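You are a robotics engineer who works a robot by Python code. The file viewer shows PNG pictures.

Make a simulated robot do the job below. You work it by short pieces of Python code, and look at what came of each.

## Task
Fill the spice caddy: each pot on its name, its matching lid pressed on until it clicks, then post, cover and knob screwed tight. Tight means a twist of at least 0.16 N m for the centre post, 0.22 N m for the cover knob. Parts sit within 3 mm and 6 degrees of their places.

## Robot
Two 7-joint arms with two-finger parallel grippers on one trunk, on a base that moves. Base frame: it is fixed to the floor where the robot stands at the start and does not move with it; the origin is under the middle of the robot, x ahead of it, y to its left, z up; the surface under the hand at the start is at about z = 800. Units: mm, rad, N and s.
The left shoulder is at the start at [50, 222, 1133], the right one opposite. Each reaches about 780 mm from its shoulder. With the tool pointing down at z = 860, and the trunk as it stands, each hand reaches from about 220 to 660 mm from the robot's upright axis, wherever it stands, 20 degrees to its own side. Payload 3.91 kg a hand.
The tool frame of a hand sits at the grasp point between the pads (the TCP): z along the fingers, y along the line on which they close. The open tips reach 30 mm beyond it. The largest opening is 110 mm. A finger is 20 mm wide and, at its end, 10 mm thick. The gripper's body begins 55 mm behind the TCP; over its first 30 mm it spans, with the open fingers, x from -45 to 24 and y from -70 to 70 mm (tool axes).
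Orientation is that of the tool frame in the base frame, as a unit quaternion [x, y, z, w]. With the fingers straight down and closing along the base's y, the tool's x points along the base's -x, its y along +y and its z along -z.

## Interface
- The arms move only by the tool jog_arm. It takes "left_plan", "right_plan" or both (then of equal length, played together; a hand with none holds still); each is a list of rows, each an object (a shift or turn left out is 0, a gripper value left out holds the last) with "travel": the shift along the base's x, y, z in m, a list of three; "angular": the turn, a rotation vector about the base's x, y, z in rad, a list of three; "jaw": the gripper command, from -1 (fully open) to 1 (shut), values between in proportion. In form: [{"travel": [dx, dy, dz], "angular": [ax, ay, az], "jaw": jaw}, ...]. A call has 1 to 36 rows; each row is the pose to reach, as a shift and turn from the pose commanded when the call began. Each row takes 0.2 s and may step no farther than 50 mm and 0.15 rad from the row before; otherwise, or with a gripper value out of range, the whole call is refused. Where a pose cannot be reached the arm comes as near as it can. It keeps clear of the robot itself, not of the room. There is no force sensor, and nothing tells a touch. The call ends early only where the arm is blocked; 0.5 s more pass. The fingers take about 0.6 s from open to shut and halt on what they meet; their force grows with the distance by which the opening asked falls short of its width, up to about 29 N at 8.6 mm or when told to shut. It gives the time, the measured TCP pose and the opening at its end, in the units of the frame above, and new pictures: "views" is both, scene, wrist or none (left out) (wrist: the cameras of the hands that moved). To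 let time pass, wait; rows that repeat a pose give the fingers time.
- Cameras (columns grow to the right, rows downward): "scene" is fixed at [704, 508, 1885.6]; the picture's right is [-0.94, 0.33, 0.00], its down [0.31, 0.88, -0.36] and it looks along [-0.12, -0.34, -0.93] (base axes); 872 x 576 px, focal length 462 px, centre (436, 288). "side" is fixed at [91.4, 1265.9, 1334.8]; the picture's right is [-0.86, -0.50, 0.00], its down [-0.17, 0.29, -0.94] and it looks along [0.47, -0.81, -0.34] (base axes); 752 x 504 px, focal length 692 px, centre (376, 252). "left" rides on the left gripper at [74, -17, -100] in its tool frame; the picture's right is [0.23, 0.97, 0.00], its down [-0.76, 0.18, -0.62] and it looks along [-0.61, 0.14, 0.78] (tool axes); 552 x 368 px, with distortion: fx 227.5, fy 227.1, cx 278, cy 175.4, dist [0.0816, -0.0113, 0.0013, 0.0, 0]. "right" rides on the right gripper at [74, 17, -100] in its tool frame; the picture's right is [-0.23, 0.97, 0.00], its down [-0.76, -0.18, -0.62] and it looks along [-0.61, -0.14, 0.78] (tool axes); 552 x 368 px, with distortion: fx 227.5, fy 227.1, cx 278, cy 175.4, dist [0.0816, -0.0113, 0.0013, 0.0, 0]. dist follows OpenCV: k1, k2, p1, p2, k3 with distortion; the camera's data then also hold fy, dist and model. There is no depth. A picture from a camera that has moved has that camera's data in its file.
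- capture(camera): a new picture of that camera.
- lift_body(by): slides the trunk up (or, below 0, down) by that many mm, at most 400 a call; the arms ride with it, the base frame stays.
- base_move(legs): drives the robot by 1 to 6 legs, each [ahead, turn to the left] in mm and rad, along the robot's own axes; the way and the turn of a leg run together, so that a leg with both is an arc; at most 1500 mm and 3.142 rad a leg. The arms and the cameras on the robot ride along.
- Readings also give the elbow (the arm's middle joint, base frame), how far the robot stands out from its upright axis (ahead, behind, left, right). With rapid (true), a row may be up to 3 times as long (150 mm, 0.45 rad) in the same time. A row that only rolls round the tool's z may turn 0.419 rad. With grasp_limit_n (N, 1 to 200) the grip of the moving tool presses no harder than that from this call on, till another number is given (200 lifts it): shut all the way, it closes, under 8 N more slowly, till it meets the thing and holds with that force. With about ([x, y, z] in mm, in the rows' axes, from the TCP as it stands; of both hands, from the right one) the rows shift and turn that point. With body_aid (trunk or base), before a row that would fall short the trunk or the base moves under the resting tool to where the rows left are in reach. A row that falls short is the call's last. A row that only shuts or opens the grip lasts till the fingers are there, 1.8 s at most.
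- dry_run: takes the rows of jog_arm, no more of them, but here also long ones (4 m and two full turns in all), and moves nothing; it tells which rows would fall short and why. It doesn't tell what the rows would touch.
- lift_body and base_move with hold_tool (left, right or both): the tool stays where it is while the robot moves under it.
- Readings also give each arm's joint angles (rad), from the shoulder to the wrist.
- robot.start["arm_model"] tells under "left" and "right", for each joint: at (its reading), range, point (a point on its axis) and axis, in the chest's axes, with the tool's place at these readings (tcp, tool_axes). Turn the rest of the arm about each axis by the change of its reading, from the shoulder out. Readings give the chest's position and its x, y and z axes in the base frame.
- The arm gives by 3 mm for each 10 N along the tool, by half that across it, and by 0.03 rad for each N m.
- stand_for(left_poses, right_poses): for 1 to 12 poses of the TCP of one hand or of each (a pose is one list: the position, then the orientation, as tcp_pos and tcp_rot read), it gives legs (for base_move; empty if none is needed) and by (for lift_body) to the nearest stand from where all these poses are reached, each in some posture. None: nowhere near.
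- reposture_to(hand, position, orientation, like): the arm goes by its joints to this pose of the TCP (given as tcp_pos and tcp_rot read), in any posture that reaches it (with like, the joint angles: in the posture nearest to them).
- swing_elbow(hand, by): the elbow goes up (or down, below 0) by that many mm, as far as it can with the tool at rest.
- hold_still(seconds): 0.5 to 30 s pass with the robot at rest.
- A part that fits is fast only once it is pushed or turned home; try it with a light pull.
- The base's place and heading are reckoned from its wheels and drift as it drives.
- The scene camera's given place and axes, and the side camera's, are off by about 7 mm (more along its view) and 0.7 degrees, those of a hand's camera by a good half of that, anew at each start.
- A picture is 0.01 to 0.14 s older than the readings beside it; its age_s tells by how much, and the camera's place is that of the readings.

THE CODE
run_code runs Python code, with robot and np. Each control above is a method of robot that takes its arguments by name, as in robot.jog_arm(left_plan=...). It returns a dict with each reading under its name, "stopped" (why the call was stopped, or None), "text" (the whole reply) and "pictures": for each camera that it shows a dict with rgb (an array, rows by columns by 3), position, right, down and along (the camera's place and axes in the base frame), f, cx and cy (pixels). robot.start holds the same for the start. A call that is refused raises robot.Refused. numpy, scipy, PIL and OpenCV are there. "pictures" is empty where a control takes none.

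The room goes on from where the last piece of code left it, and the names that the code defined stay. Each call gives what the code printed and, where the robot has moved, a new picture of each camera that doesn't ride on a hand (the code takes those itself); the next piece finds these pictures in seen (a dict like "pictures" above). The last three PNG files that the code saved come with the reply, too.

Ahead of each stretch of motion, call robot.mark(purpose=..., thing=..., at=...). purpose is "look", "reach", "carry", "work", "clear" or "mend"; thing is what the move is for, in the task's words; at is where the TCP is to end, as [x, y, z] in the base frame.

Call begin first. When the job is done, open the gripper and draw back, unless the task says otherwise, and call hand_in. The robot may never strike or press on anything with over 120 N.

Request:
begin()

```text
The code runs in /workdir/runs/start0.
time: 0.0
left_tcp_pos: [461.5, 243.8, 1050.3]
left_tcp_rot: [-0.001, 1.0, 0.0, 0.0]
left_opening: 110.2
left_joint angles: [1.639, 0.843, -1.309, 1.649, -1.499, 1.878, -2.316]
left_elbow: [259.2, 435.3, 1150.0]
right_tcp_pos: [451.6, -134.7, 1038.0]
right_tcp_rot: [0.0, 1.0, 0.0, 0.0]
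right_opening: 110.0
right_joint angles: [1.442, 0.531, -1.073, 1.674, 1.496, -2.011, 1.1]
right_elbow: [319.5, -357.0, 1109.2]
trunk travel left (down, up): [-375.0, 107.0]
robot x, y, heading: [0.7, 1.5, -0.001]
stands out: [510.0, 293.0, 500.0, 429.0]
chest position: [0.6, 0.4, 1133.3]
chest axes: [[1.0, 0.0, 0.0], [0.0, 1.0, 0.0], [0.0, 0.0, 1.0]]
at 0 s; pictures: scene, side
```

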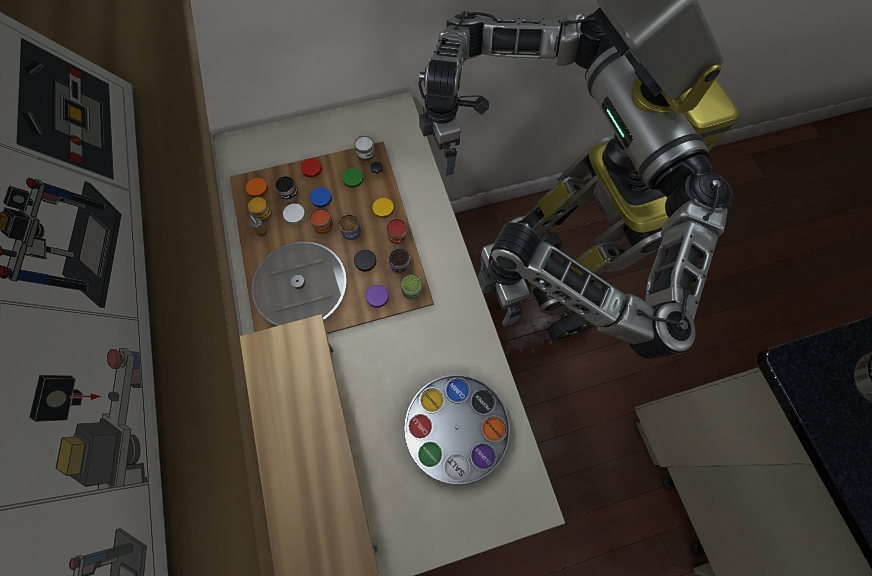

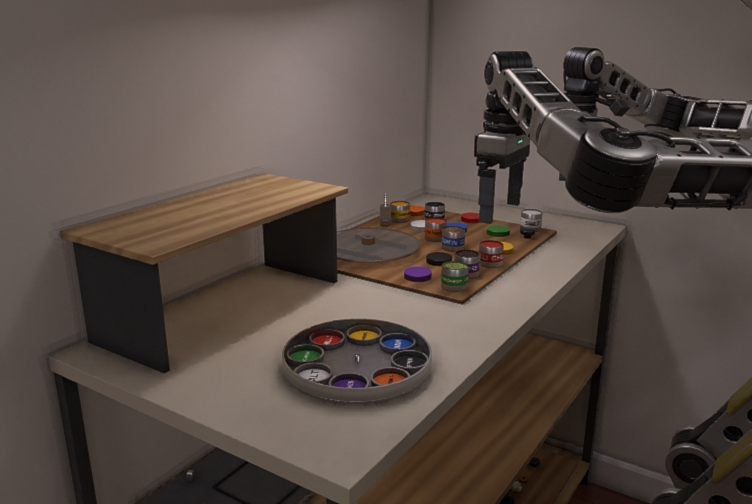

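```python
import numpy as np, cv2, json
from PIL import Image
print(robot.start.keys())
print(robot.start['text'])
print(json.dumps(robot.start['arm_model'],default=str)[:4000])
P={}
for c in ['scene','side','left','right']:
    r=robot.capture(camera=c)
    P[c]=r['pictures'][c]
    print(c,{k:(v if k!='rgb' else v.shape) for k,v in P[c].items()})
def save(img,name,box=None,s=1):
    im=Image.fromarray(img)
    if box: im=im.crop(box)
    if s!=1: im=im.resize((int(im.width*s),int(im.height*s)),Image.LANCZOS)
    im.save(name)
save(P['scene']['rgb'],'a.png',(220,120,450,350),5)
save(P['left']['rgb'],'b.png',None,2)
save(P['right']['rgb'],'c.png',None,2)
```

```text
dict_keys(['stopped', 'text', 'time', 'left_tcp_pos', 'left_tcp_rot', 'left_opening', 'left_joint angles', 'left_elbow', 'right_tcp_pos', 'right_tcp_rot', 'right_opening', 'right_joint angles', 'right_elbow', 'trunk travel left (down, up)', 'robot x, y, heading', 'stands out', 'chest position', 'chest axes', 'pictures', 'arm_model'])
time: 0.0
left_tcp_pos: [461.5, 243.8, 1050.3]
left_tcp_rot: [-0.001, 1.0, 0.0, 0.0]
left_opening: 110.2
left_joint angles: [1.639, 0.843, -1.309, 1.649, -1.499, 1.878, -2.316]
left_elbow: [259.2, 435.3, 1150.0]
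right_tcp_pos: [451.6, -134.7, 1038.0]
right_tcp_rot: [0.0, 1.0, 0.0, 0.0]
right_opening: 110.0
right_joint angles: [1.442, 0.531, -1.073, 1.674, 1.496, -2.011, 1.1]
right_elbow: [319.5, -357.0, 1109.2]
trunk travel left (down, up): [-375.0, 107.0]
robot x, y, heading: [0.7, 1.5, -0.001]
stands out: [510.0, 293.0, 500.0, 429.0]
chest position: [0.6, 0.4, 1133.3]
chest axes: [[1.0, 0.0, 0.0], [0.0, 1.0, 0.0], [0.0, 0.0, 1.0]]
{"left": {"at": [1.63817, 0.84352, -1.30847, 1.65003, -1.49837, 1.87832, -2.31658], "range": [[-1.15192, 2.96706], [-0.40143, 2.56563], [-2.56563, 2.56563], [0.03491, 2.51327], [-2.86234, 2.86234], [-2.00713, 2.00713], [-3.00197, 3.00197]], "point": [[50.0, 157.8, 0.0], [50.0, 222.2, 0.0], [109.2, 288.9, 4.0], [261.5, 431.7, 19.5], [335.5, 381.1, 48.8], [462.3, 244.2, 108.1], [462.3, 244.2, 53.1]], "axis": [[0.0, -1.0, 0.0], [-0.0674, 0.0, 0.9977], [-0.6633, -0.747, -0.0448], [0.2583, -0.1724, -0.9505], [-0.6476, 0.6992, -0.3028], [0.7336, 0.6796, 0.0001], [-0.0001, 0.0, 1.0]], "slides": [false, false, false, false, false, false, false], "tcp": [462.3, 244.2, -81.9], "tool_axes": [[-1.0, -0.0015, -0.0001], [-0.0015, 1.0, 0.0], [0.0001, 0.0, -1.0]]}, "right": {"at": [1.44077, 0.53023, -1.07303, 1.67447, 1.4954, -2.00992, 1.09938], "range": [[-1.15192, 2.96706], [-0.40143, 2.56563], [-2.56563, 2.56563], [0.03491, 2.51327], [-2.86234, 2.86234], [-2.00713, 2.00713], [-3.00197, 3.00197]], "point": [[50.0, -157.8, 0.0], [50.0, -222.2, 0.0], [126.4, -267.4, -10.0], [314.6, -357.6, -25.0], [370.6, -291.8, 12.9], [451.1, -133.9, 96.1], [451.1, -133.9, 41.1]], "axis": [[0.0, -1.0, 0.0], [-0.1296, 0.0, -0.9916], [0.8554, -0.5057, -0.1118], [-0.1255, -0.412, 0.9025], [0.4113, 0.8062, 0.4252], [0.8908, -0.4544, -0.0001], [-0.0001, 0.0001, -1.0]], "slides": [false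, false, false, false, false, false, false], "tcp": [451.1, -133.9, -93.9], "tool_axes": [[-1.0, 0.0002, 0.0001], [0.0002, 1.0, 0.0001], [-0.0001, 0.0001, -1.0]]}}
scene {'position': array([ 704. ,  508. , 1885.6]), 'right': array([-0.9449,  0.3274,  0.    ]), 'down': array([ 0.3057,  0.8823, -0.3579]), 'along': array([-0.1172, -0.3382, -0.9337]), 'f': 462.3, 'cx': 436.0, 'cy': 288.0, 'age_s': 0.091, 'rgb': (576, 872, 3)}
side {'position': array([  91.4, 1265.9, 1334.8]), 'right': array([-0.8633, -0.5048,  0.    ]), 'down': array([-0.1708,  0.2922, -0.941 ]), 'along': array([ 0.475 , -0.8123, -0.3384]), 'f': 692.4, 'cx': 376.0, 'cy': 252.0, 'age_s': 0.108, 'rgb': (504, 752, 3)}
left {'position': array([ 387.4,  225.9, 1151.4]), 'right': array([-2.285e-01,  9.735e-01,  3.000e-04]), 'down': array([0.7624, 0.1788, 0.622 ]), 'along': array([ 0.6055,  0.1423, -0.7831]), 'f': 227.5, 'cx': 278.0, 'cy': 175.4, 'fy': 227.1, 'dist': array([ 0.0816, -0.0113,  0.0013,  0.    ,  0.    ]), 'model': 'radial', 'age_s': 0.112, 'rgb': (368, 552, 3)}
right {'position': array([ 377.3, -116.9, 1139.2]), 'right': array([ 2.284e-01,  9.736e-01, -1.000e-04]), 'down': array([ 0.7612, -0.1785,  0.6234]), 'along': array([ 0.6069, -0.1425, -0.7819]), 'f': 227.5, 'cx': 278.0, 'cy': 175.4, 'fy': 227.1, 'dist': array([ 0.0816, -0.0113,  0.0013,  0.    ,  0.    ]), 'model': 'radial', 'age_s': 0.101, 'rgb': (368, 552, 3)}
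at 0 s; pictures: a.png, b.png, c.png
```

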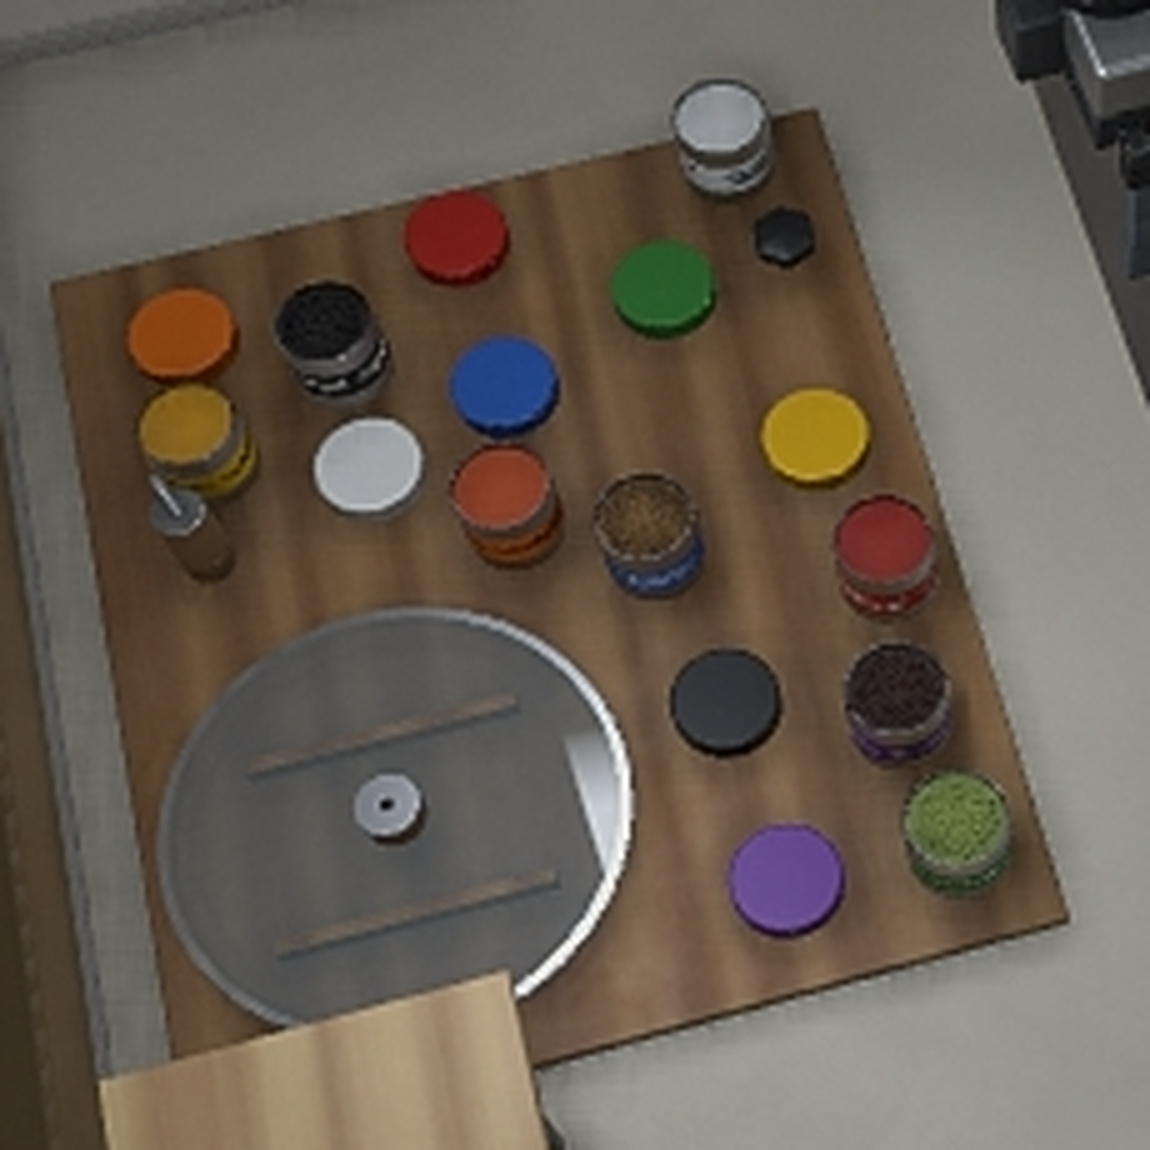

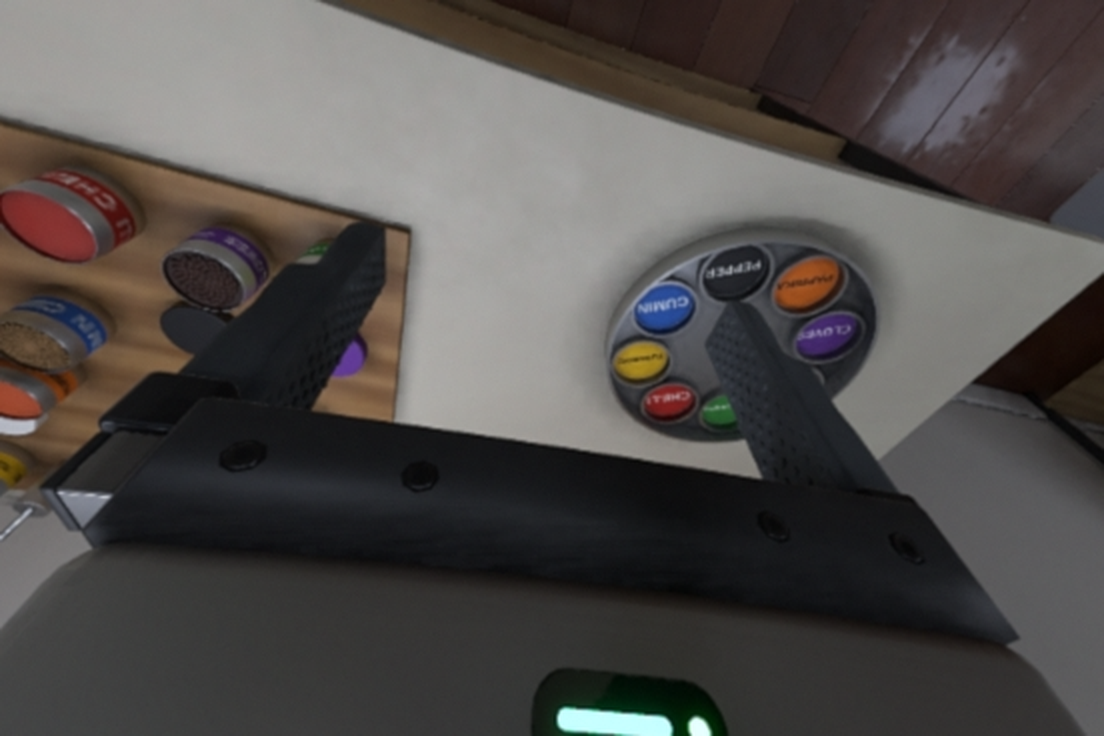

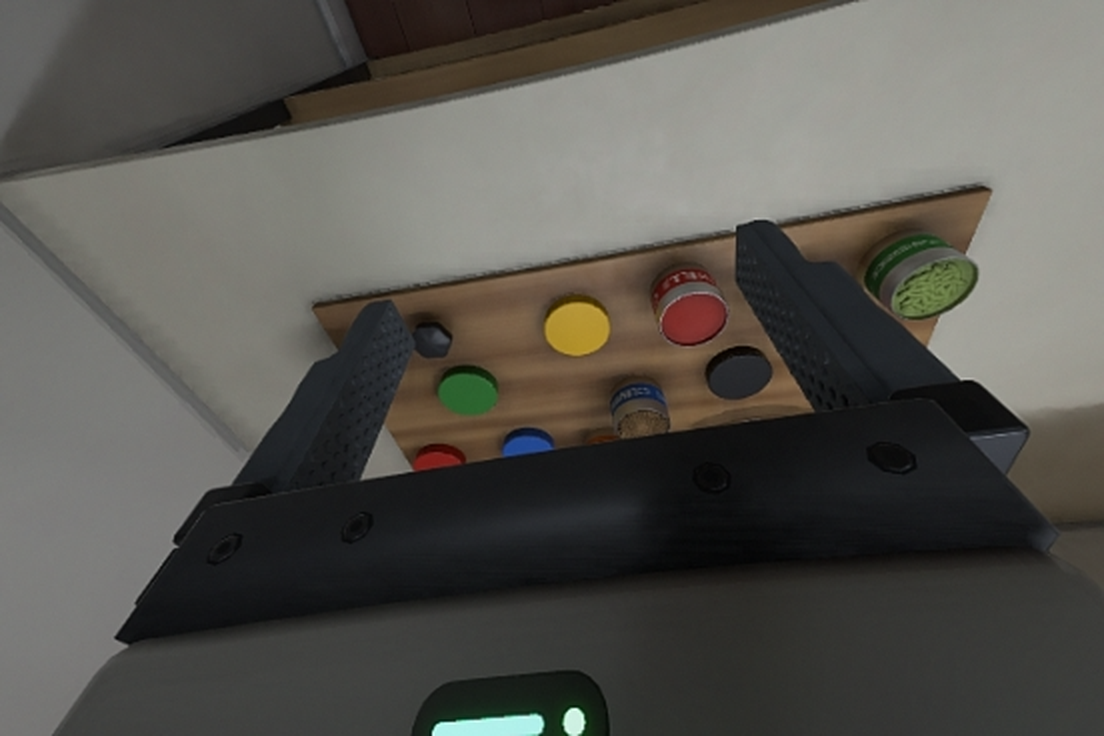

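```python
save(P['scene']['rgb'],'a.png',(395,365,520,500),8)
save(P['side']['rgb'],'b.png',(325,180,565,310),6)
save(P['side']['rgb'],'c.png',(270,305,445,415),7)
```

```text
at 0 s; pictures: a.png, b.png, c.png
```

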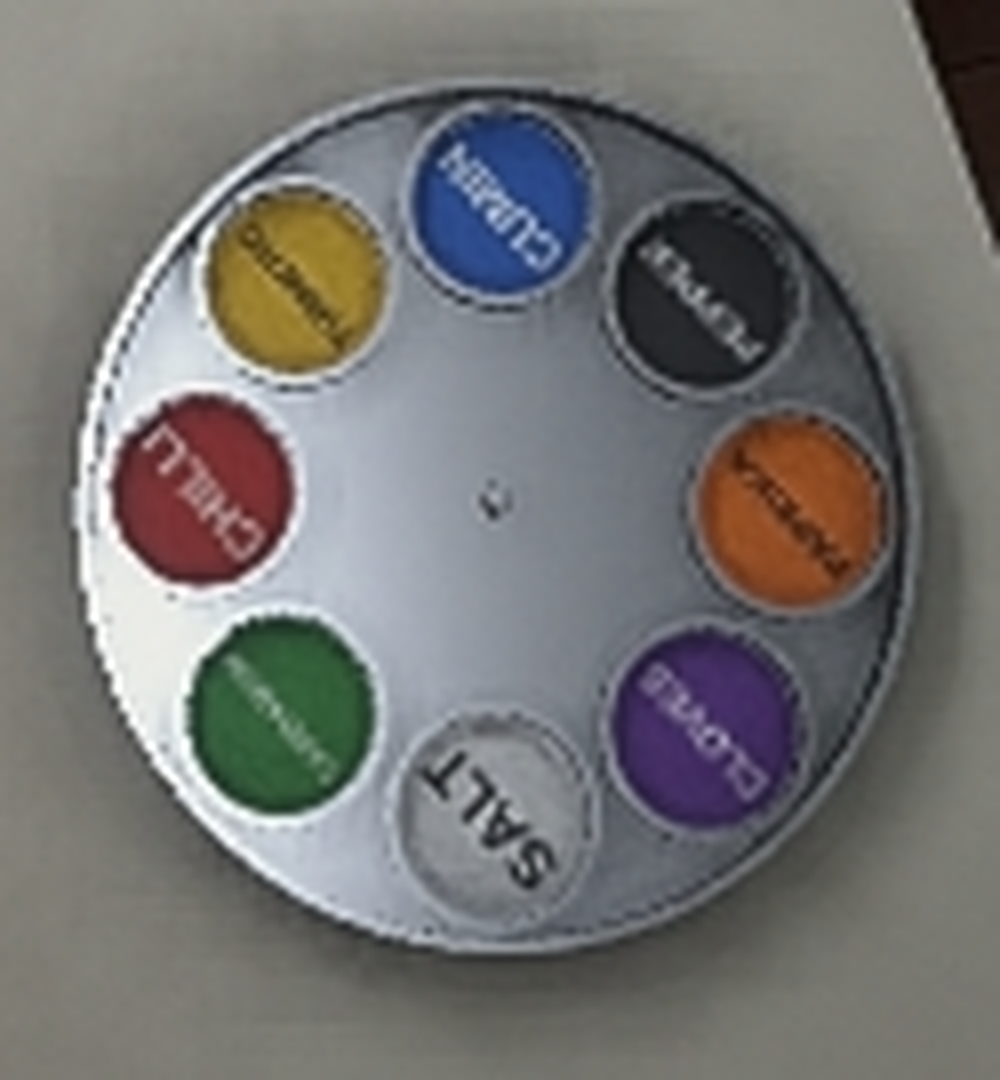

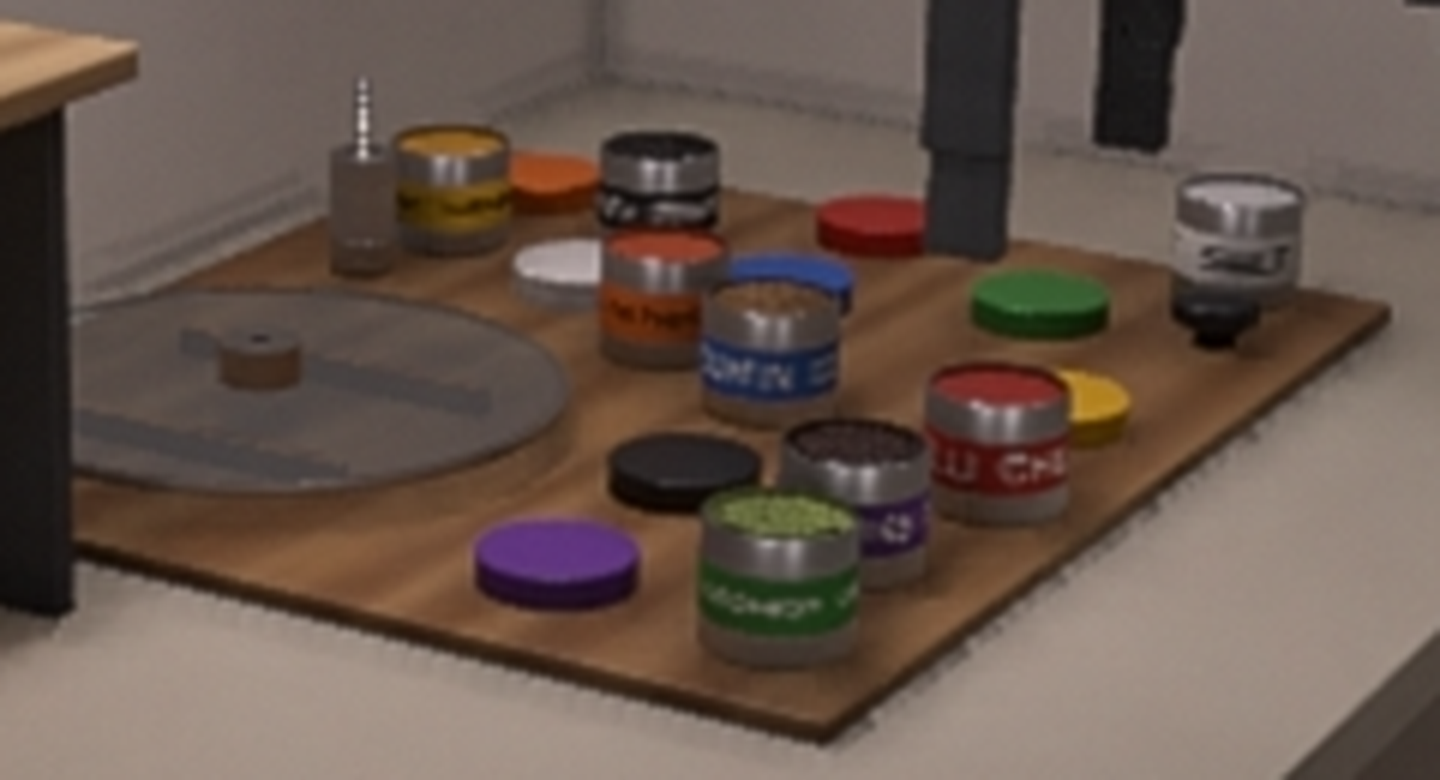

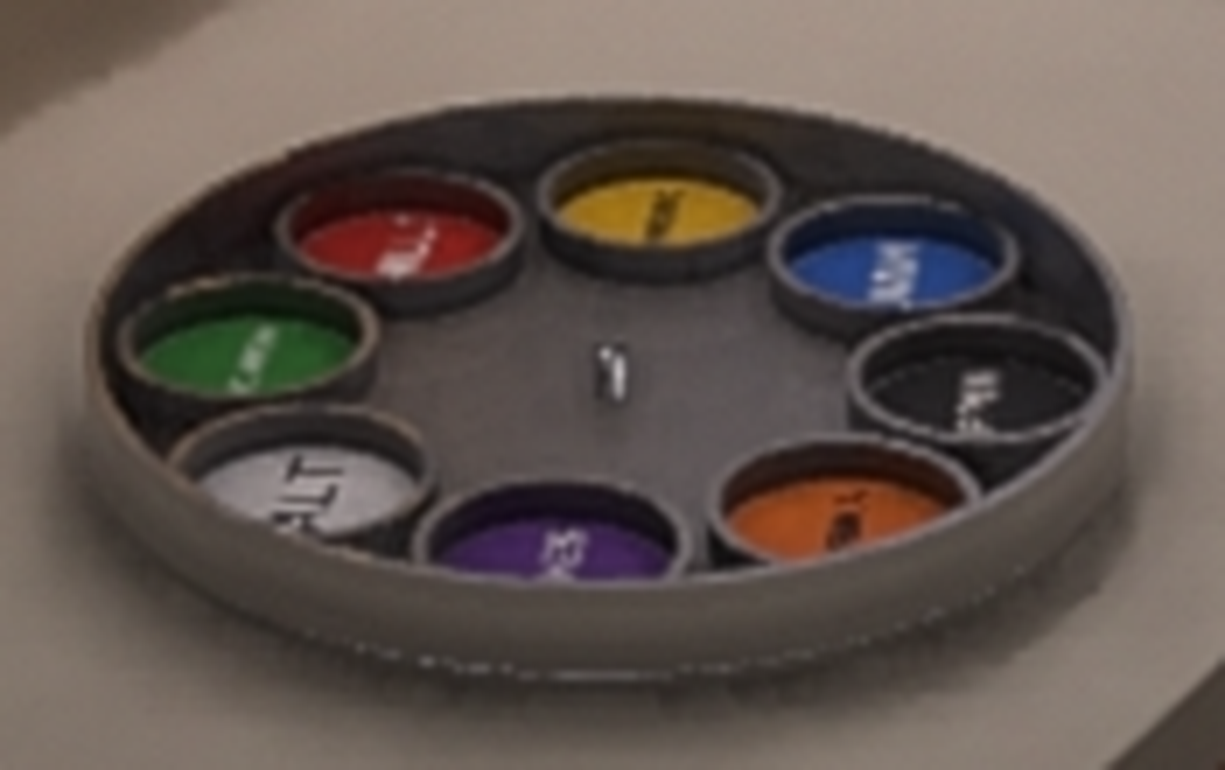

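```python
from scipy.spatial.transform import Rotation as Rot
from scipy.optimize import least_squares
np.set_printoptions(precision=2,suppress=True,linewidth=160)
def camR(c): return np.array([c['right'],c['down'],c['along']],float)
def proj(c,X):
    X=np.atleast_2d(np.array(X,float)); q=(X-c['position'])@camR(c).T
    x=q[:,0]/q[:,2]; y=q[:,1]/q[:,2]
    if 'dist' in c:
        k1,k2,p1,p2,k3=c['dist']; r2=x*x+y*y; g=1+k1*r2+k2*r2*r2+k3*r2**3
        x,y=x*g+2*p1*x*y+p2*(r2+2*x*x), y*g+p1*(r2+2*y*y)+2*p2*x*y
    return np.c_[c['f']*x+c['cx'],c.get('fy',c['f'])*y+c['cy']]
def ray(c,uv):
    uv=np.atleast_2d(np.array(uv,float))
    xd=(uv[:,0]-c['cx'])/c['f']; yd=(uv[:,1]-c['cy'])/c.get('fy',c['f']); x,y=xd.copy(),yd.copy()
    if 'dist' in c:
        k1,k2,p1,p2,k3=c['dist']
        for _ in range(30):
            r2=x*x+y*y; g=1+k1*r2+k2*r2*r2+k3*r2**3
            x,y=(xd-2*p1*x*y-p2*(r2+2*x*x))/g,(yd-p1*(r2+2*y*y)-2*p2*x*y)/g
    d=np.c_[x,y,np.ones_like(x)]@camR(c)
    return d/np.linalg.norm(d,axis=1,keepdims=True)
def onz(c,uv,z):
    d=ray(c,uv); t=(z-c['position'][2])/d[:,2]
    return c['position']+d*t[:,None]
def tri(obs):
    A=np.zeros((3,3));b=np.zeros(3)
    for c,uv in obs:
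        d=ray(c,uv)[0]; M=np.eye(3)-np.outer(d,d); A+=M; b+=M@c['position']
    X=np.linalg.solve(A,b)
    return X,[np.round(proj(c,X)[0]-uv,1) for c,uv in obs]
S=lambda x,y:(220+x/5,120+y/5)
D=lambda x,y:(325+x/6,180+y/6)
S2=lambda x,y:(395+x/8,365+y/8)
D2=lambda x,y:(270+x/7,305+y/7)
H=lambda x,y:(x/2,y/2)
pts={
'pot_salt':dict(scene=S(720,119),side=D(1240,191)),
'pot_pepper':dict(scene=S(324,321),side=D(660,146)),
'pot_turmeric':dict(scene=S(188,424),side=D(452,141)),
'pot_paprika':dict(scene=S(502,487),side=D(665,246)),
'pot_cumin':dict(scene=S(645,516),side=D(771,299),right=H(641,424)),
'pot_chilli':dict(scene=S(884,539),side=D(998,382),right=H(693,318),left=H(48,226)),
'pot_cloves':dict(scene=S(897,688),side=D(856,439),left=H(202,280)),
'pot_cardamom':dict(scene=S(957,817),side=D(779,510),right=H(933,288)),
'lid_red':dict(scene=S(456,233),side=D(880,214)),
'lid_green':dict(scene=S(663,284),side=D(1041,291),right=H(468,394)),
'lid_yellow':dict(scene=S(815,433),side=D(1058,395),right=H(577,329)),
'lid_black':dict(scene=S(725,698),side=D(686,458),right=H(739,375)),
'lid_purple':dict(scene=S(787,876),side=D(557,548)),
'lid_blue':dict(scene=S(504,381),side=D(787,274)),
'lid_white':dict(scene=S(368,462),side=D(580,260)),
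'lid_orange':dict(scene=S(182,330),side=D(541,171)),
'knob':dict(scene=S(785,235),side=D(1216,300),right=H(433,342)),
'cover_hub':dict(scene=S(386,804),side=D(260,339)),
'post_tip':dict(scene=S(156,481),side=D(363,78)),
'post_sh':dict(scene=S(179,511),side=D(363,154)),
'post_bot':dict(scene=S(209,559),side=D(363,268)),
'b1':dict(scene=S(1069,917),side=D(826,728),right=H(991,190),left=H(410,233)),
'b2':dict(scene=S(817,109),side=D(1390,305),right=H(313,307)),
'stud':dict(scene=S2(493,497),side=D2(611,352)),
'turmeric':dict(scene=S2(296,283),side=D2(660,218),left=H(641,360)),
'cumin':dict(scene=S2(502,202),side=D2(893,279),left=H(665,307)),
'chilli':dict(scene=S2(203,490),side=D2(403,250),left=H(669,401)),
}
for k,v in pts.items():
    X,e=tri([(P[c],np.array(uv)) for c,uv in v.items()]); print(k,X,e)
```

```text
pot_salt [ 605.81 -348.03  840.67] [array([ 4.1, -4.7]), array([-6.7,  2.2])]
pot_pepper [ 841.75 -288.24  843.04] [array([ 3.9, -4.5]), array([-6. ,  1.3])]
pot_turmeric [ 921.98 -248.69  844.21] [array([ 4. , -4.5]), array([-6.,  1.])]
pot_paprika [ 777.21 -159.73  842.74] [array([ 3.9, -4.5]), array([-6.3,  1.3])]
pot_cumin [ 711.24 -114.84  844.75] [array([ 4.5, -3.6]), array([-6.6,  1.1]), array([-1.1,  0.5])]
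pot_chilli [597.78 -63.29 846.87] [array([ 5.1, -4.6]), array([-6.3,  1. ]), array([-2.3,  1. ]), array([5.7, 2. ])]
pot_cloves [619.43  14.31 844.03] [array([ 3.7, -5.3]), array([-6.7,  1.7]), array([2. , 0.4])]
pot_cardamom [610.7   98.26 849.06] [array([ 5.6, -3.3]), array([-7. ,  0.9]), array([-3.4,  2.3])]
lid_red [ 764.15 -347.63  808.08] [array([ 3.9, -4.5]), array([-6.2,  1.6])]
lid_green [ 663.98 -274.91  810.44] [array([ 4.1, -4.3]), array([-7.1,  1.3]), array([-0.5, -0.7])]
lid_yellow [ 611.39 -154.84  811.05] [array([ 4.7, -3.9]), array([-7.6,  1.3]), array([-1.2, -0.1])]
lid_black [699.87 -17.66 813.58] [array([ 5.1, -3.5]), array([-7. ,  0.9]), array([-1.6,  1. ])]
lid_purple [700.42  81.2  811.32] [array([ 3.7, -4.5]), array([-6.8,  1.2])]
lid_blue [ 762.1  -244.52  809.69] [array([ 4. , -4.6]), array([-6.5,  1.5])]
lid_white [ 843.59 -217.96  810.93] [array([ 3.8, -4.4]), array([-6. ,  1.2])]
lid_orange [ 921.34 -333.06  809.47] [array([ 3.7, -4.3]), array([-5.6,  1.1])]
knob [ 591.85 -280.16  815.9 ] [array([ 4. , -4.4]), array([-7.1,  1.7]), array([-0.4, -0.7])]
cover_hub [875.92 -12.32 831.17] [array([ 3.9, -4.6]), array([-6.4,  0.8])]
post_tip [ 934.77 -193.42  883.5 ] [array([ 4.2, -4.7]), array([-6.1,  0.9])]
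post_sh [ 935.38 -195.31  850.02] [array([ 4. , -4.5]), array([-5.9,  0.9])]
post_bot [ 937.07 -196.46  799.  ] [array([ 4.1, -4.7]), array([-6.3,  0.9])]
b1 [569.6  148.14 800.39] [array([ 5.9, -3.4]), array([-7. ,  0.4]), array([-5.3,  2. ]), array([0.7, 1.6])]
b2 [ 547.24 -376.49  792.84] [array([ 3.7, -4.9]), array([-6.8,  2.1]), array([ 0.5, -0.7])]
stud [623.51 440.4  805.65] [array([ 3.3, -4.8]), array([-8.1,  0.9])]
turmeric [653.28 370.39 801.47] [array([ 5.2, -3.4]), array([-7.7,  0.9]), array([-2.5,  0.8])]
cumin [589.06 369.33 801.45] [array([ 5.5, -2.9]), array([-7.7,  0.8]), array([-3.2,  1. ])]
chilli [697.13 416.58 803.61] [array([ 5.2, -3.2]), array([-7.9, -0. ]), array([-2.6,  0.2])]
at 0 s; pictures: none, as the robot has not moved
```

```python
def adj(c,p):
    # p: 3 shift (camera axes, mm), 3 rot (camera axes, deg)
    R=camR(c); R2=Rot.from_rotvec(np.radians(p[3:6])).as_matrix().T@R
    d=dict(c); d['position']=c['position']+np.array(p[:3])@R; d['right'],d['down'],d['along']=R2
    return d
def orth(c):
    U,_,Vt=np.linalg.svd(camR(c)); R=U@Vt; d=dict(c); d['right'],d['down'],d['along']=R; return d
P={k:orth(v) for k,v in P.items()}
names=list(pts); cams=['scene','side','left','right']
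X0=np.array([tri([(P[c],np.array(uv)) for c,uv in pts[k].items()])[0] for k in names])
sig={'scene':[5,5,9,.5,.5,.5],'side':[5,5,9,.5,.5,.5],'left':[3,3,4,.3,.3,.3],'right':[3,3,4,.3,.3,.3]}
def res(v):
    cp=v[:24].reshape(4,6); X=v[24:].reshape(-1,3); C={c:adj(P[c],cp[i]) for i,c in enumerate(cams)}
    r=[cp[i]/sig[c] for i,c in enumerate(cams)]
    for k,x in zip(names,X):
        for c,uv in pts[k].items(): r.append((proj(C[c],x)[0]-uv)/(0.35 if c in('scene','side') else 0.7))
    for grp in (['pot_'],['lid_'],['b1','b2'],['turmeric','cumin','chilli']):
        z=np.array([x[2] for k,x in zip(names,X) if any(k.startswith(g) for g in grp)]); r.append((z-z.mean())/0.3)
    return np.concatenate(r)
s=least_squares(res,np.r_[np.zeros(24),X0.ravel()],loss='soft_l1')
cp=s.x[:24].reshape(4,6); print(cp); XX=dict(zip(names,s.x[24:].reshape(-1,3)))
C={c:adj(P[c],cp[i]) for i,c in enumerate(cams)}
for k in names: print(k,XX[k],[np.round(proj(C[c],XX[k])[0]-uv,1) for c,uv in pts[k].items()])
print('table corners',onz(C['scene'],[(410,91),(564,523),(212,132)],795))
print('side', onz(C['side'],[(626,226),(352,491),(48,357)],795))
print(tri([(C['scene'],np.array((324,315))),(C['side'],np.array((348,186)))]))
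print(tri([(C['scene'],np.array((241,336))),(C['side'],np.array((266,174)))]))
save(P['scene']['rgb'],'a.png',(430,100,760,400),4)
save(P['side']['rgb'],'b.png',(400,200,752,504),3)
```

```text
[[ 4.52 -1.   -8.57  0.63  0.73 -0.16]
 [-0.34  0.34  2.25  0.17 -0.32 -0.13]
 [-0.82  0.23  3.08  0.04 -0.1  -0.14]
 [ 0.26  0.01 -0.83 -0.1  -0.09  0.18]]
pot_salt [ 598.82 -339.97  855.11] [array([ 0.1, -0.1]), array([-0.1,  0. ])]
pot_pepper [ 833.02 -280.27  855.12] [array([-0.1,  0.1]), array([ 0.1, -0. ])]
pot_turmeric [ 912.75 -241.14  855.13] [array([-0., -0.]), array([-0. ,  0.1])]
pot_paprika [ 768.46 -152.37  855.07] [array([0. , 0.1]), array([ 0. , -0.3])]
pot_cumin [ 703.85 -112.56  854.98] [array([-0. ,  0.1]), array([ 0.3, -0.4]), array([0.7, 1.2])]
pot_chilli [592.47 -60.78 855.1 ] [array([-0., -0.]), array([0.1, 0.3]), array([0.5, 0.3]), array([-0.3,  0.2])]
pot_cloves [611.69  20.49 855.2 ] [array([-0.2, -0.3]), array([0.1, 0.2]), array([ 0.6, -0.1])]
pot_cardamom [605.07  97.32 855.24] [array([-0. ,  0.2]), array([0.2, 0.4]), array([-0.3,  0.4])]
lid_red [ 755.66 -338.82  821.94] [array([0., 0.]), array([ 0. , -0.1])]
lid_green [ 655.98 -270.01  821.96] [array([ 0.1, -0.1]), array([-0.1, -0. ]), array([-0. , -0.2])]
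lid_yellow [ 604.06 -152.26  821.94] [array([ 0.2, -0.1]), array([-0.4, -0.2]), array([-0.2, -0.5])]
lid_black [693.04 -17.34 821.92] [array([ 0.1, -0.1]), array([0., 0.]), array([0.2, 0.6])]
lid_purple [691.41  86.34 821.97] [array([-0.1,  0.1]), array([0.1, 0. ])]
lid_blue [ 753.61 -237.43  821.98] [array([ 0. , -0.1]), array([-0.1,  0.1])]
lid_white [ 834.67 -211.22  822.  ] [array([-0.2,  0.1]), array([0.2, 0.2])]
lid_orange [ 911.59 -324.07  821.95] [array([-0.2,  0.2]), array([ 0.3, -0.1])]
knob [ 584.3  -274.17  828.91] [array([0., 0.]), array([-0.1, -0.1]), array([-0.1, -0.3])]
cover_hub [866.31  -6.46 840.91] [array([ 0., -0.]), array([-0.,  0.])]
post_tip [ 925.79 -186.36  893.57] [array([ 0.1, -0.1]), array([-0.2,  0. ])]
post_sh [ 925.97 -188.04  860.54] [array([-0.,  0.]), array([ 0., -0.])]
post_bot [ 927.16 -189.1   810.08] [array([ 0.1, -0.2]), array([-0.3,  0. ])]
b1 [564.44 147.85 807.94] [array([0.1, 0.3]), array([-0.1, -0.5]), array([-0.3, -0.8]), array([-0.1, -0. ])]
b2 [ 540.16 -367.33  808.  ] [array([-0.1,  0. ]), array([0., 0.]), array([-0.1, -0.3])]
stud [613.09 444.5  815.55] [array([ 0.1, -0.2]), array([-0.1,  0. ])]
turmeric [645.87 369.89 808.5 ] [array([ 0.1, -0.1]), array([-0.,  0.]), array([0.1, 0.4])]
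cumin [582.3  368.49 808.49] [array([-0. ,  0.3]), array([ 0.1, -0.1]), array([-0.2, -0.1])]
chilli [689.51 415.57 808.55] [array([ 0., -0.]), array([-0.1,  0. ]), array([-0.1, -0.4])]
table corners [[ 404.87 -535.63  795.  ]
 [ 462.9   703.48  795.  ]
 [1002.5  -571.73  795.  ]]
side [[ 409.   -540.06  795.  ]
 [ 460.4   699.33  795.  ]
 [1062.78  673.46  795.  ]]
(array([ 807.21,  164.49, 1003.05]), [array([-0.2,  0.3]), array([ 0.3, -0. ])])
(array([ 985.02,  167.16, 1007.21]), [array([-6. ,  7.9]), array([ 9.1, -0.6])])
at 0 s; pictures: a.png, b.png
```

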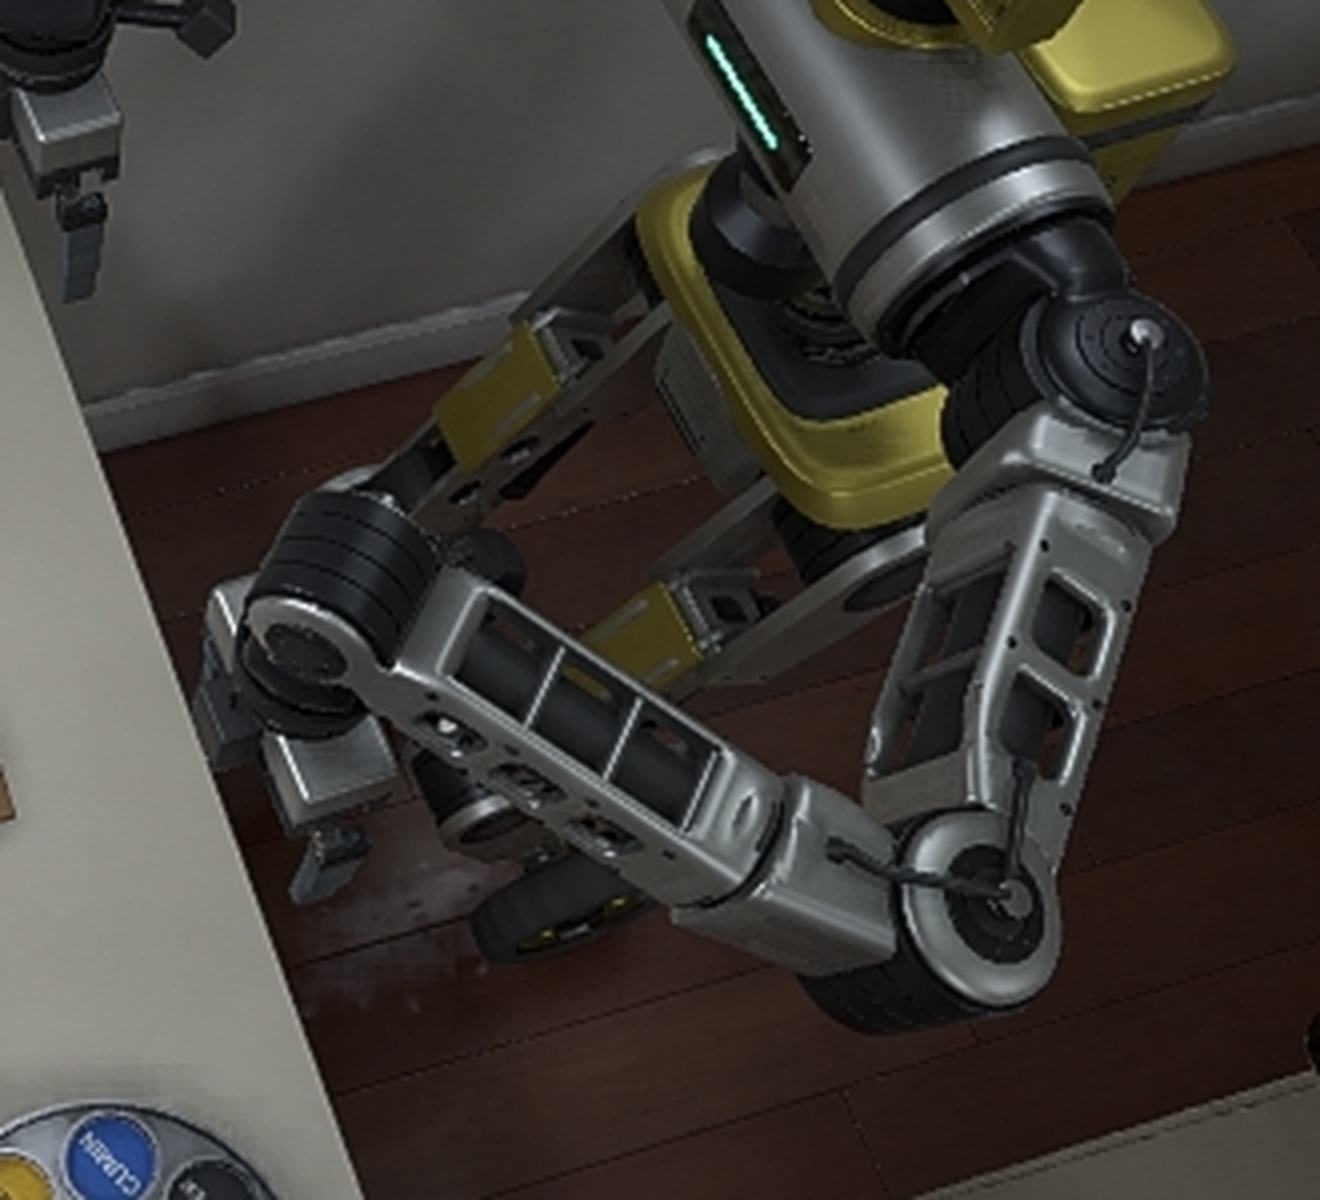

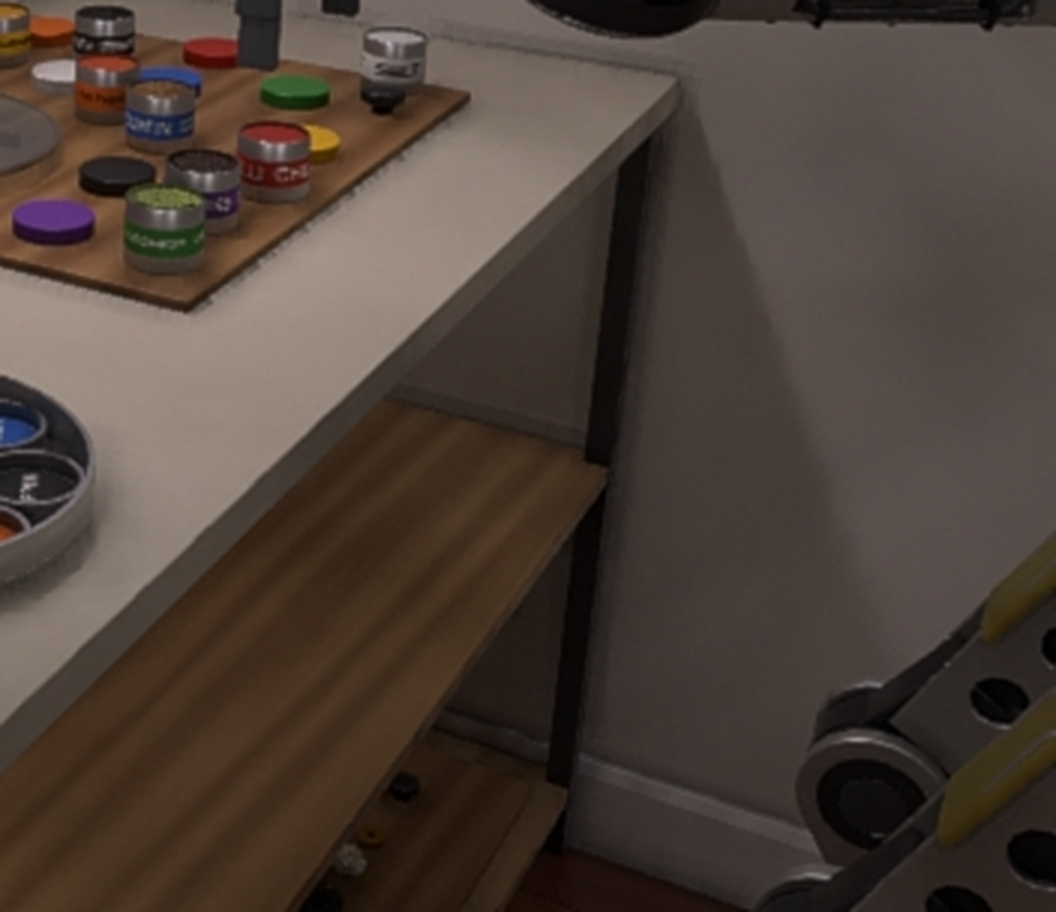

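```python
def ony(c,uv,y):
    d=ray(c,uv); t=(y-c['position'][1])/d[:,1]
    return c['position']+d*t[:,None]
for y in (-60,-100,-140,-180):
    print(y,ony(C['side'],[(689.3,466.7),(665.5,462)],y))
for y in (100,140,180,200):
    print(y,ony(C['scene'],[(550,305),(540,303),(573,330),(548,331)],y))
# shelves' front corners by the right leg
for y in (-520,-540):
    print(ony(C['side'],[(400+606/3,200+468/3),(400+566/3,200+792/3),(400+560/3,200+850/3)],y))
q=[0,1,0,0]
for nm,p in [('orange',[912,-324,835]),('post',[926,-188,860]),('cover',[866,-6,860]),('salt',[599,-340,860])]:
    for h in ('left','right'):
        try:
            r=robot.stand_for(**{h+'_poses':[p+q]}); print(nm,h,r['text'])
        except Exception as e: print(nm,h,e)
r=robot.stand_for(left_poses=[[690,415,860]+q,[620,520,860]+q,[866,-6,860]+q]); print(r)
```

```text
-60 [[145.59 -60.   460.33]
 [189.94 -60.   454.83]]
-100 [[ 147.18 -100.    433.95]
 [ 192.88 -100.    428.29]]
-140 [[ 148.78 -140.    407.57]
 [ 195.82 -140.    401.74]]
-180 [[ 150.38 -180.    381.19]
 [ 198.76 -180.    375.2 ]]
100 [[  67.11  100.    213.58]
 [ 128.43  100.    291.97]
 [-252.34  100.   -480.37]
 [ -52.35  100.   -276.44]]
140 [[ 128.67  140.    376.92]
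 [ 184.03  140.    447.7 ]
 [-159.73  140.   -249.57]
 [  20.83  140.    -65.47]]
180 [[190.23 180.   540.26]
 [239.64 180.   603.42]
 [-67.11 180.   -18.77]
 [ 94.   180.   145.51]]
200 [[221.01 200.   621.94]
 [267.44 200.   681.28]
 [-20.81 200.    96.63]
 [130.59 200.   251.  ]]
[[ 425.04 -520.    421.88]
 [ 425.12 -520.     66.57]
 [ 424.04 -520.     -1.33]]
[[ 428.76 -540.    411.66]
 [ 428.85 -540.     52.37]
 [ 427.75 -540.    -16.29]]
orange left legs: None
by: None
orange right legs: None
by: None
post left legs: None
by: None
post right legs: None
by: None
cover left legs: None
by: None
cover right legs: None
by: None
salt left legs: [[0.0, -0.785], [106.1, 0.0], [0.0, -0.262]]
by: 0.0
salt right legs: [[75.0, 0.0], [0.0, 0.262]]
by: 0.0
{'stopped': None, 'text': 'legs: None\nby: None', 'legs': None, 'by': None, 'pictures': {}}
at 0 s; pictures: scene, side
```

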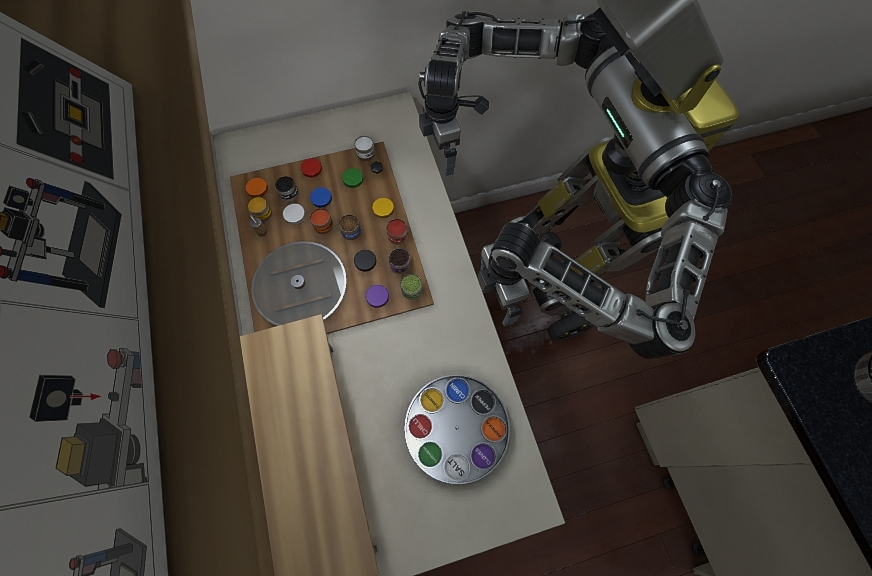

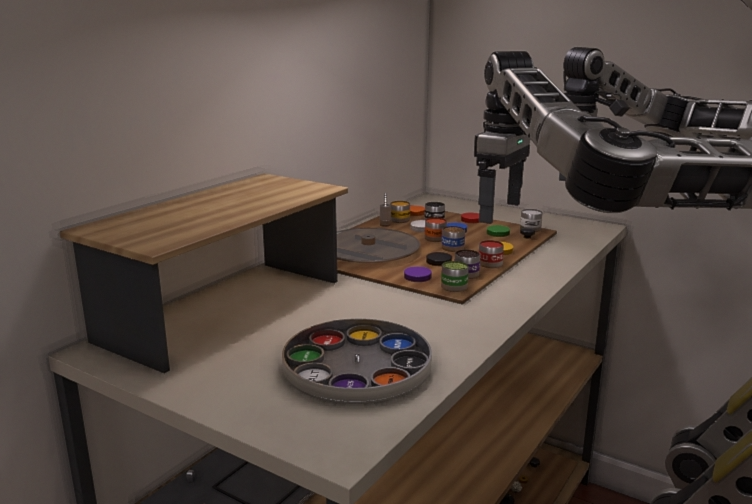

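```python
AM=robot.start['arm_model']
def fk(h,q):
    m=AM[h]; R=np.eye(3); t=np.zeros(3); out=[]
    for i in range(7):
        p=np.array(m['point'][i]); a=np.array(m['axis'][i]); a=a/np.linalg.norm(a)
        out.append(R@p+t)
        Ri=Rot.from_rotvec(a*(q[i]-m['at'][i])).as_matrix()
        t=t+R@(p-Ri@p); R=R@Ri
    return R@np.array(m['tcp'])+t, R@np.array(m['tool_axes']).T, out
for q4 in (0.035,0.2,0.3,0.4,0.6,0.8,1.0):
    q=np.array(AM['right']['at']); q[3]=q4; p,R,o=fk('right',q); print(q4,np.linalg.norm(o[5]-o[1]))
def Rz(a): return Rot.from_rotvec([0,0,a]).as_matrix()
R0=np.diag([-1.,1,-1])
def dry(h,poses,st=None):
    # poses: list of (pos, yaw) in current base frame
    p0=np.array(robot.start[h+'_tcp_pos'])
    rows=[{'travel':list((np.array(p)-p0)/1000),'angular':[0,0,float(y)]} for p,y in poses]
    return robot.dry_run(**{h+'_plan':rows})
def tob(st,p):
    v=Rz(-np.radians(st[2]))@(np.array(p,float)-[st[0],st[1],0]); return v
st=(185,120,45)
r=dry('right',[(tob(st,[599,-340,950]),-1.0),(tob(st,[599,-340,860]),-1.0)]); print(r)
r=dry('right',[(tob(st,[642,520,950]),0.0),(tob(st,[642,520,860]),0)]); print(r['text'])
r=dry('right',[(tob(st,[926,-188,950]),0.0),(tob(st,[926,-188,870]),0)]); print(r['text'])
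for z in (0,300,600,800,900): print(z,onz(C['scene'],[(636,407),(760,355),(655,465),(700,575)],z))
print('wall',onz(C['scene'],[(460,210),(860,100)],0))
```

```text
0.035 586.214565055162
0.2 586.6673884480055
0.3 584.9991791704904
0.4 581.8691728983297
0.6 571.2587260820194
0.8 554.9421562990818
1.0 533.0826493953463
{'stopped': None, 'text': 'right hand would fall short: row 1, 2 (row 1: joint 2, 6 at its end (1 is at the shoulder); short by 137.0 mm and 0.192 rad; another posture of the arm reaches the last pose; with body_aid the robot looks for a place from which the rows are in reach)', 'right hand would fall short': 'row 1, 2 (row 1: joint 2, 6 at its end (1 is at the shoulder); short by 137.0 mm and 0.192 rad; another posture of the arm reaches the last pose; with body_aid the robot looks for a place from which the rows are in reach)', 'pictures': {}}
right hand would fall short: row 2 (row 2: the arm is stretched; short by 34.0 mm and 0.0 rad; the last pose is in reach with the trunk moved by -50.0 mm; with body_aid the robot looks for a place from which the rows are in reach)
every row is in reach
0 [[-160.91  558.15    0.  ]
 [-759.01  539.68    0.  ]
 [-125.66  776.53    0.  ]
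 [ -96.78 1153.75    0.  ]]
300 [[ -24.47  550.76  300.  ]
 [-527.84  535.22  300.  ]
 [   5.19  734.55  300.  ]
 [  29.5  1052.02  300.  ]]
600 [[ 111.96  543.37  600.  ]
 [-296.66  530.76  600.  ]
 [ 136.05  692.57  600.  ]
 [ 155.77  950.29  600.  ]]
800 [[ 202.92  538.44  800.  ]
 [-142.55  527.78  800.  ]
 [ 223.28  664.58  800.  ]
 [ 239.96  882.47  800.  ]]
900 [[248.4  535.98 900.  ]
 [-65.49 526.29 900.  ]
 [266.9  650.59 900.  ]
 [282.05 848.56 900.  ]]
wall [[  192.5   -526.34     0.  ]
 [-2064.06  -473.23     0.  ]]
at 0 s; pictures: scene, side
```

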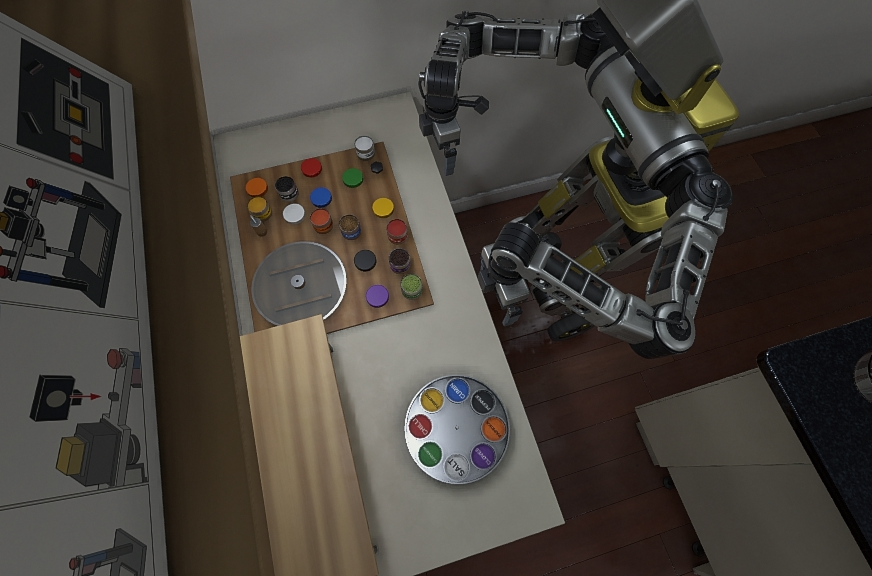

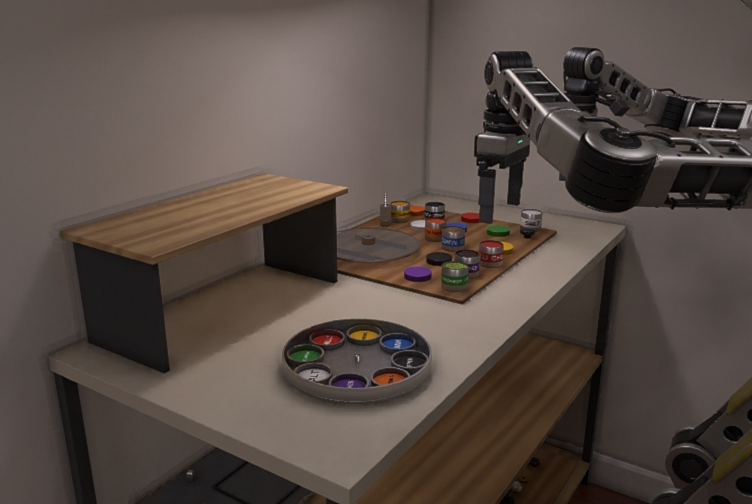

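```python
CC=np.array([613.,444.])
def shoulder(st,h='right'):
    return np.array(st[:2])+(Rz(np.radians(st[2]))@[50,-222 if h=='right' else 222,0])[:2]
def arc_to(st,p,zc=930,n=6,yawoff=0):
    # from start pose, go around the shoulder to p (base-frame of stand), tool yaw follows the azimuth
    sh=np.array([50,-222.]); a=np.array(robot.start['right_tcp_pos']); b=tob(st,p)
    r0,t0=np.hypot(*(a[:2]-sh)),np.arctan2(*(a[:2]-sh)[::-1]); r1,t1=np.hypot(*(b[:2]-sh)),np.arctan2(*(b[:2]-sh)[::-1])
    out=[([a[0],a[1],zc],0)]
    for s in np.linspace(0,1,n+1)[1:]:
        r=r0+(r1-r0)*s; t=t0+(t1-t0)*s
        out.append(([sh[0]+r*np.cos(t),sh[1]+r*np.sin(t),zc],(t1+yawoff)*s))
    out.append((b,t1+yawoff))
    return out,r1,np.degrees(t1)
T={k:[v[0],v[1],(860 if k.startswith('pot') else 841)] for k,v in XX.items() if k[:3] in('pot','lid')}
T.update(knob=[584,-274,842],post=[926,-188,865],cover=[866,-6,860],centre=[613,444,865],s_salt=[642,520,860],s_card=[688,477,860],s_cloves=[580,519,860],s_papr=[537,473,860],s_turm=[646,370,860],s_pepper=[538,411,860])
def test(st,keys):
    print('stand',st,'shoulder',shoulder(st))
    for k in keys:
        ps,r,t=arc_to(st,T[k]); tx=dry('right',ps)['text']
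        print('  ',k,round(r),round(t),tx[:170])
test((185,190,35),['pot_salt','knob','lid_green','lid_red','lid_white','pot_chilli','pot_cardamom','s_salt','s_card','s_cloves'])
test((190,35,55),['lid_orange','pot_turmeric','post','lid_yellow','knob','centre','s_papr','s_turm','s_pepper'])
```

```text
stand (185, 190, 35) shoulder [353.29  36.83]
   pot_salt 450 -92 every row is in reach
   knob 387 -88 every row is in reach
   lid_green 431 -80 every row is in reach
   lid_red 550 -78 every row is in reach
   lid_white 542 -62 every row is in reach
   pot_chilli 258 -57 every row is in reach
   pot_cardamom 259 -21 every row is in reach
   s_salt 563 24 every row is in reach
   s_card 553 18 every row is in reach
   s_cloves 533 30 every row is in reach
stand (190, 35, 55) shoulder [400.53 -51.38]
   lid_orange 579 -83 every row is in reach
   pot_turmeric 546 -75 every row is in reach
   post 543 -70 every row is in reach
   lid_yellow 227 -81 right hand would fall short: row 7 (row 7: joint 2 at its end (1 is at the shoulder); short by 15.0 mm and 0.035 rad; another posture of the arm reaches the last pose; wi
   knob 288 -106 right hand would fall short: row 7, 8 (row 7: joint 2 at its end (1 is at the shoulder); short by 100.0 mm and 0.297 rad; another posture of the arm reaches the last pose
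   centre 539 12 every row is in reach
   s_papr 542 20 every row is in reach
   s_turm 488 5 every row is in reach
   s_pepper 482 18 every row is in reach
at 0 s; pictures: scene, side
```

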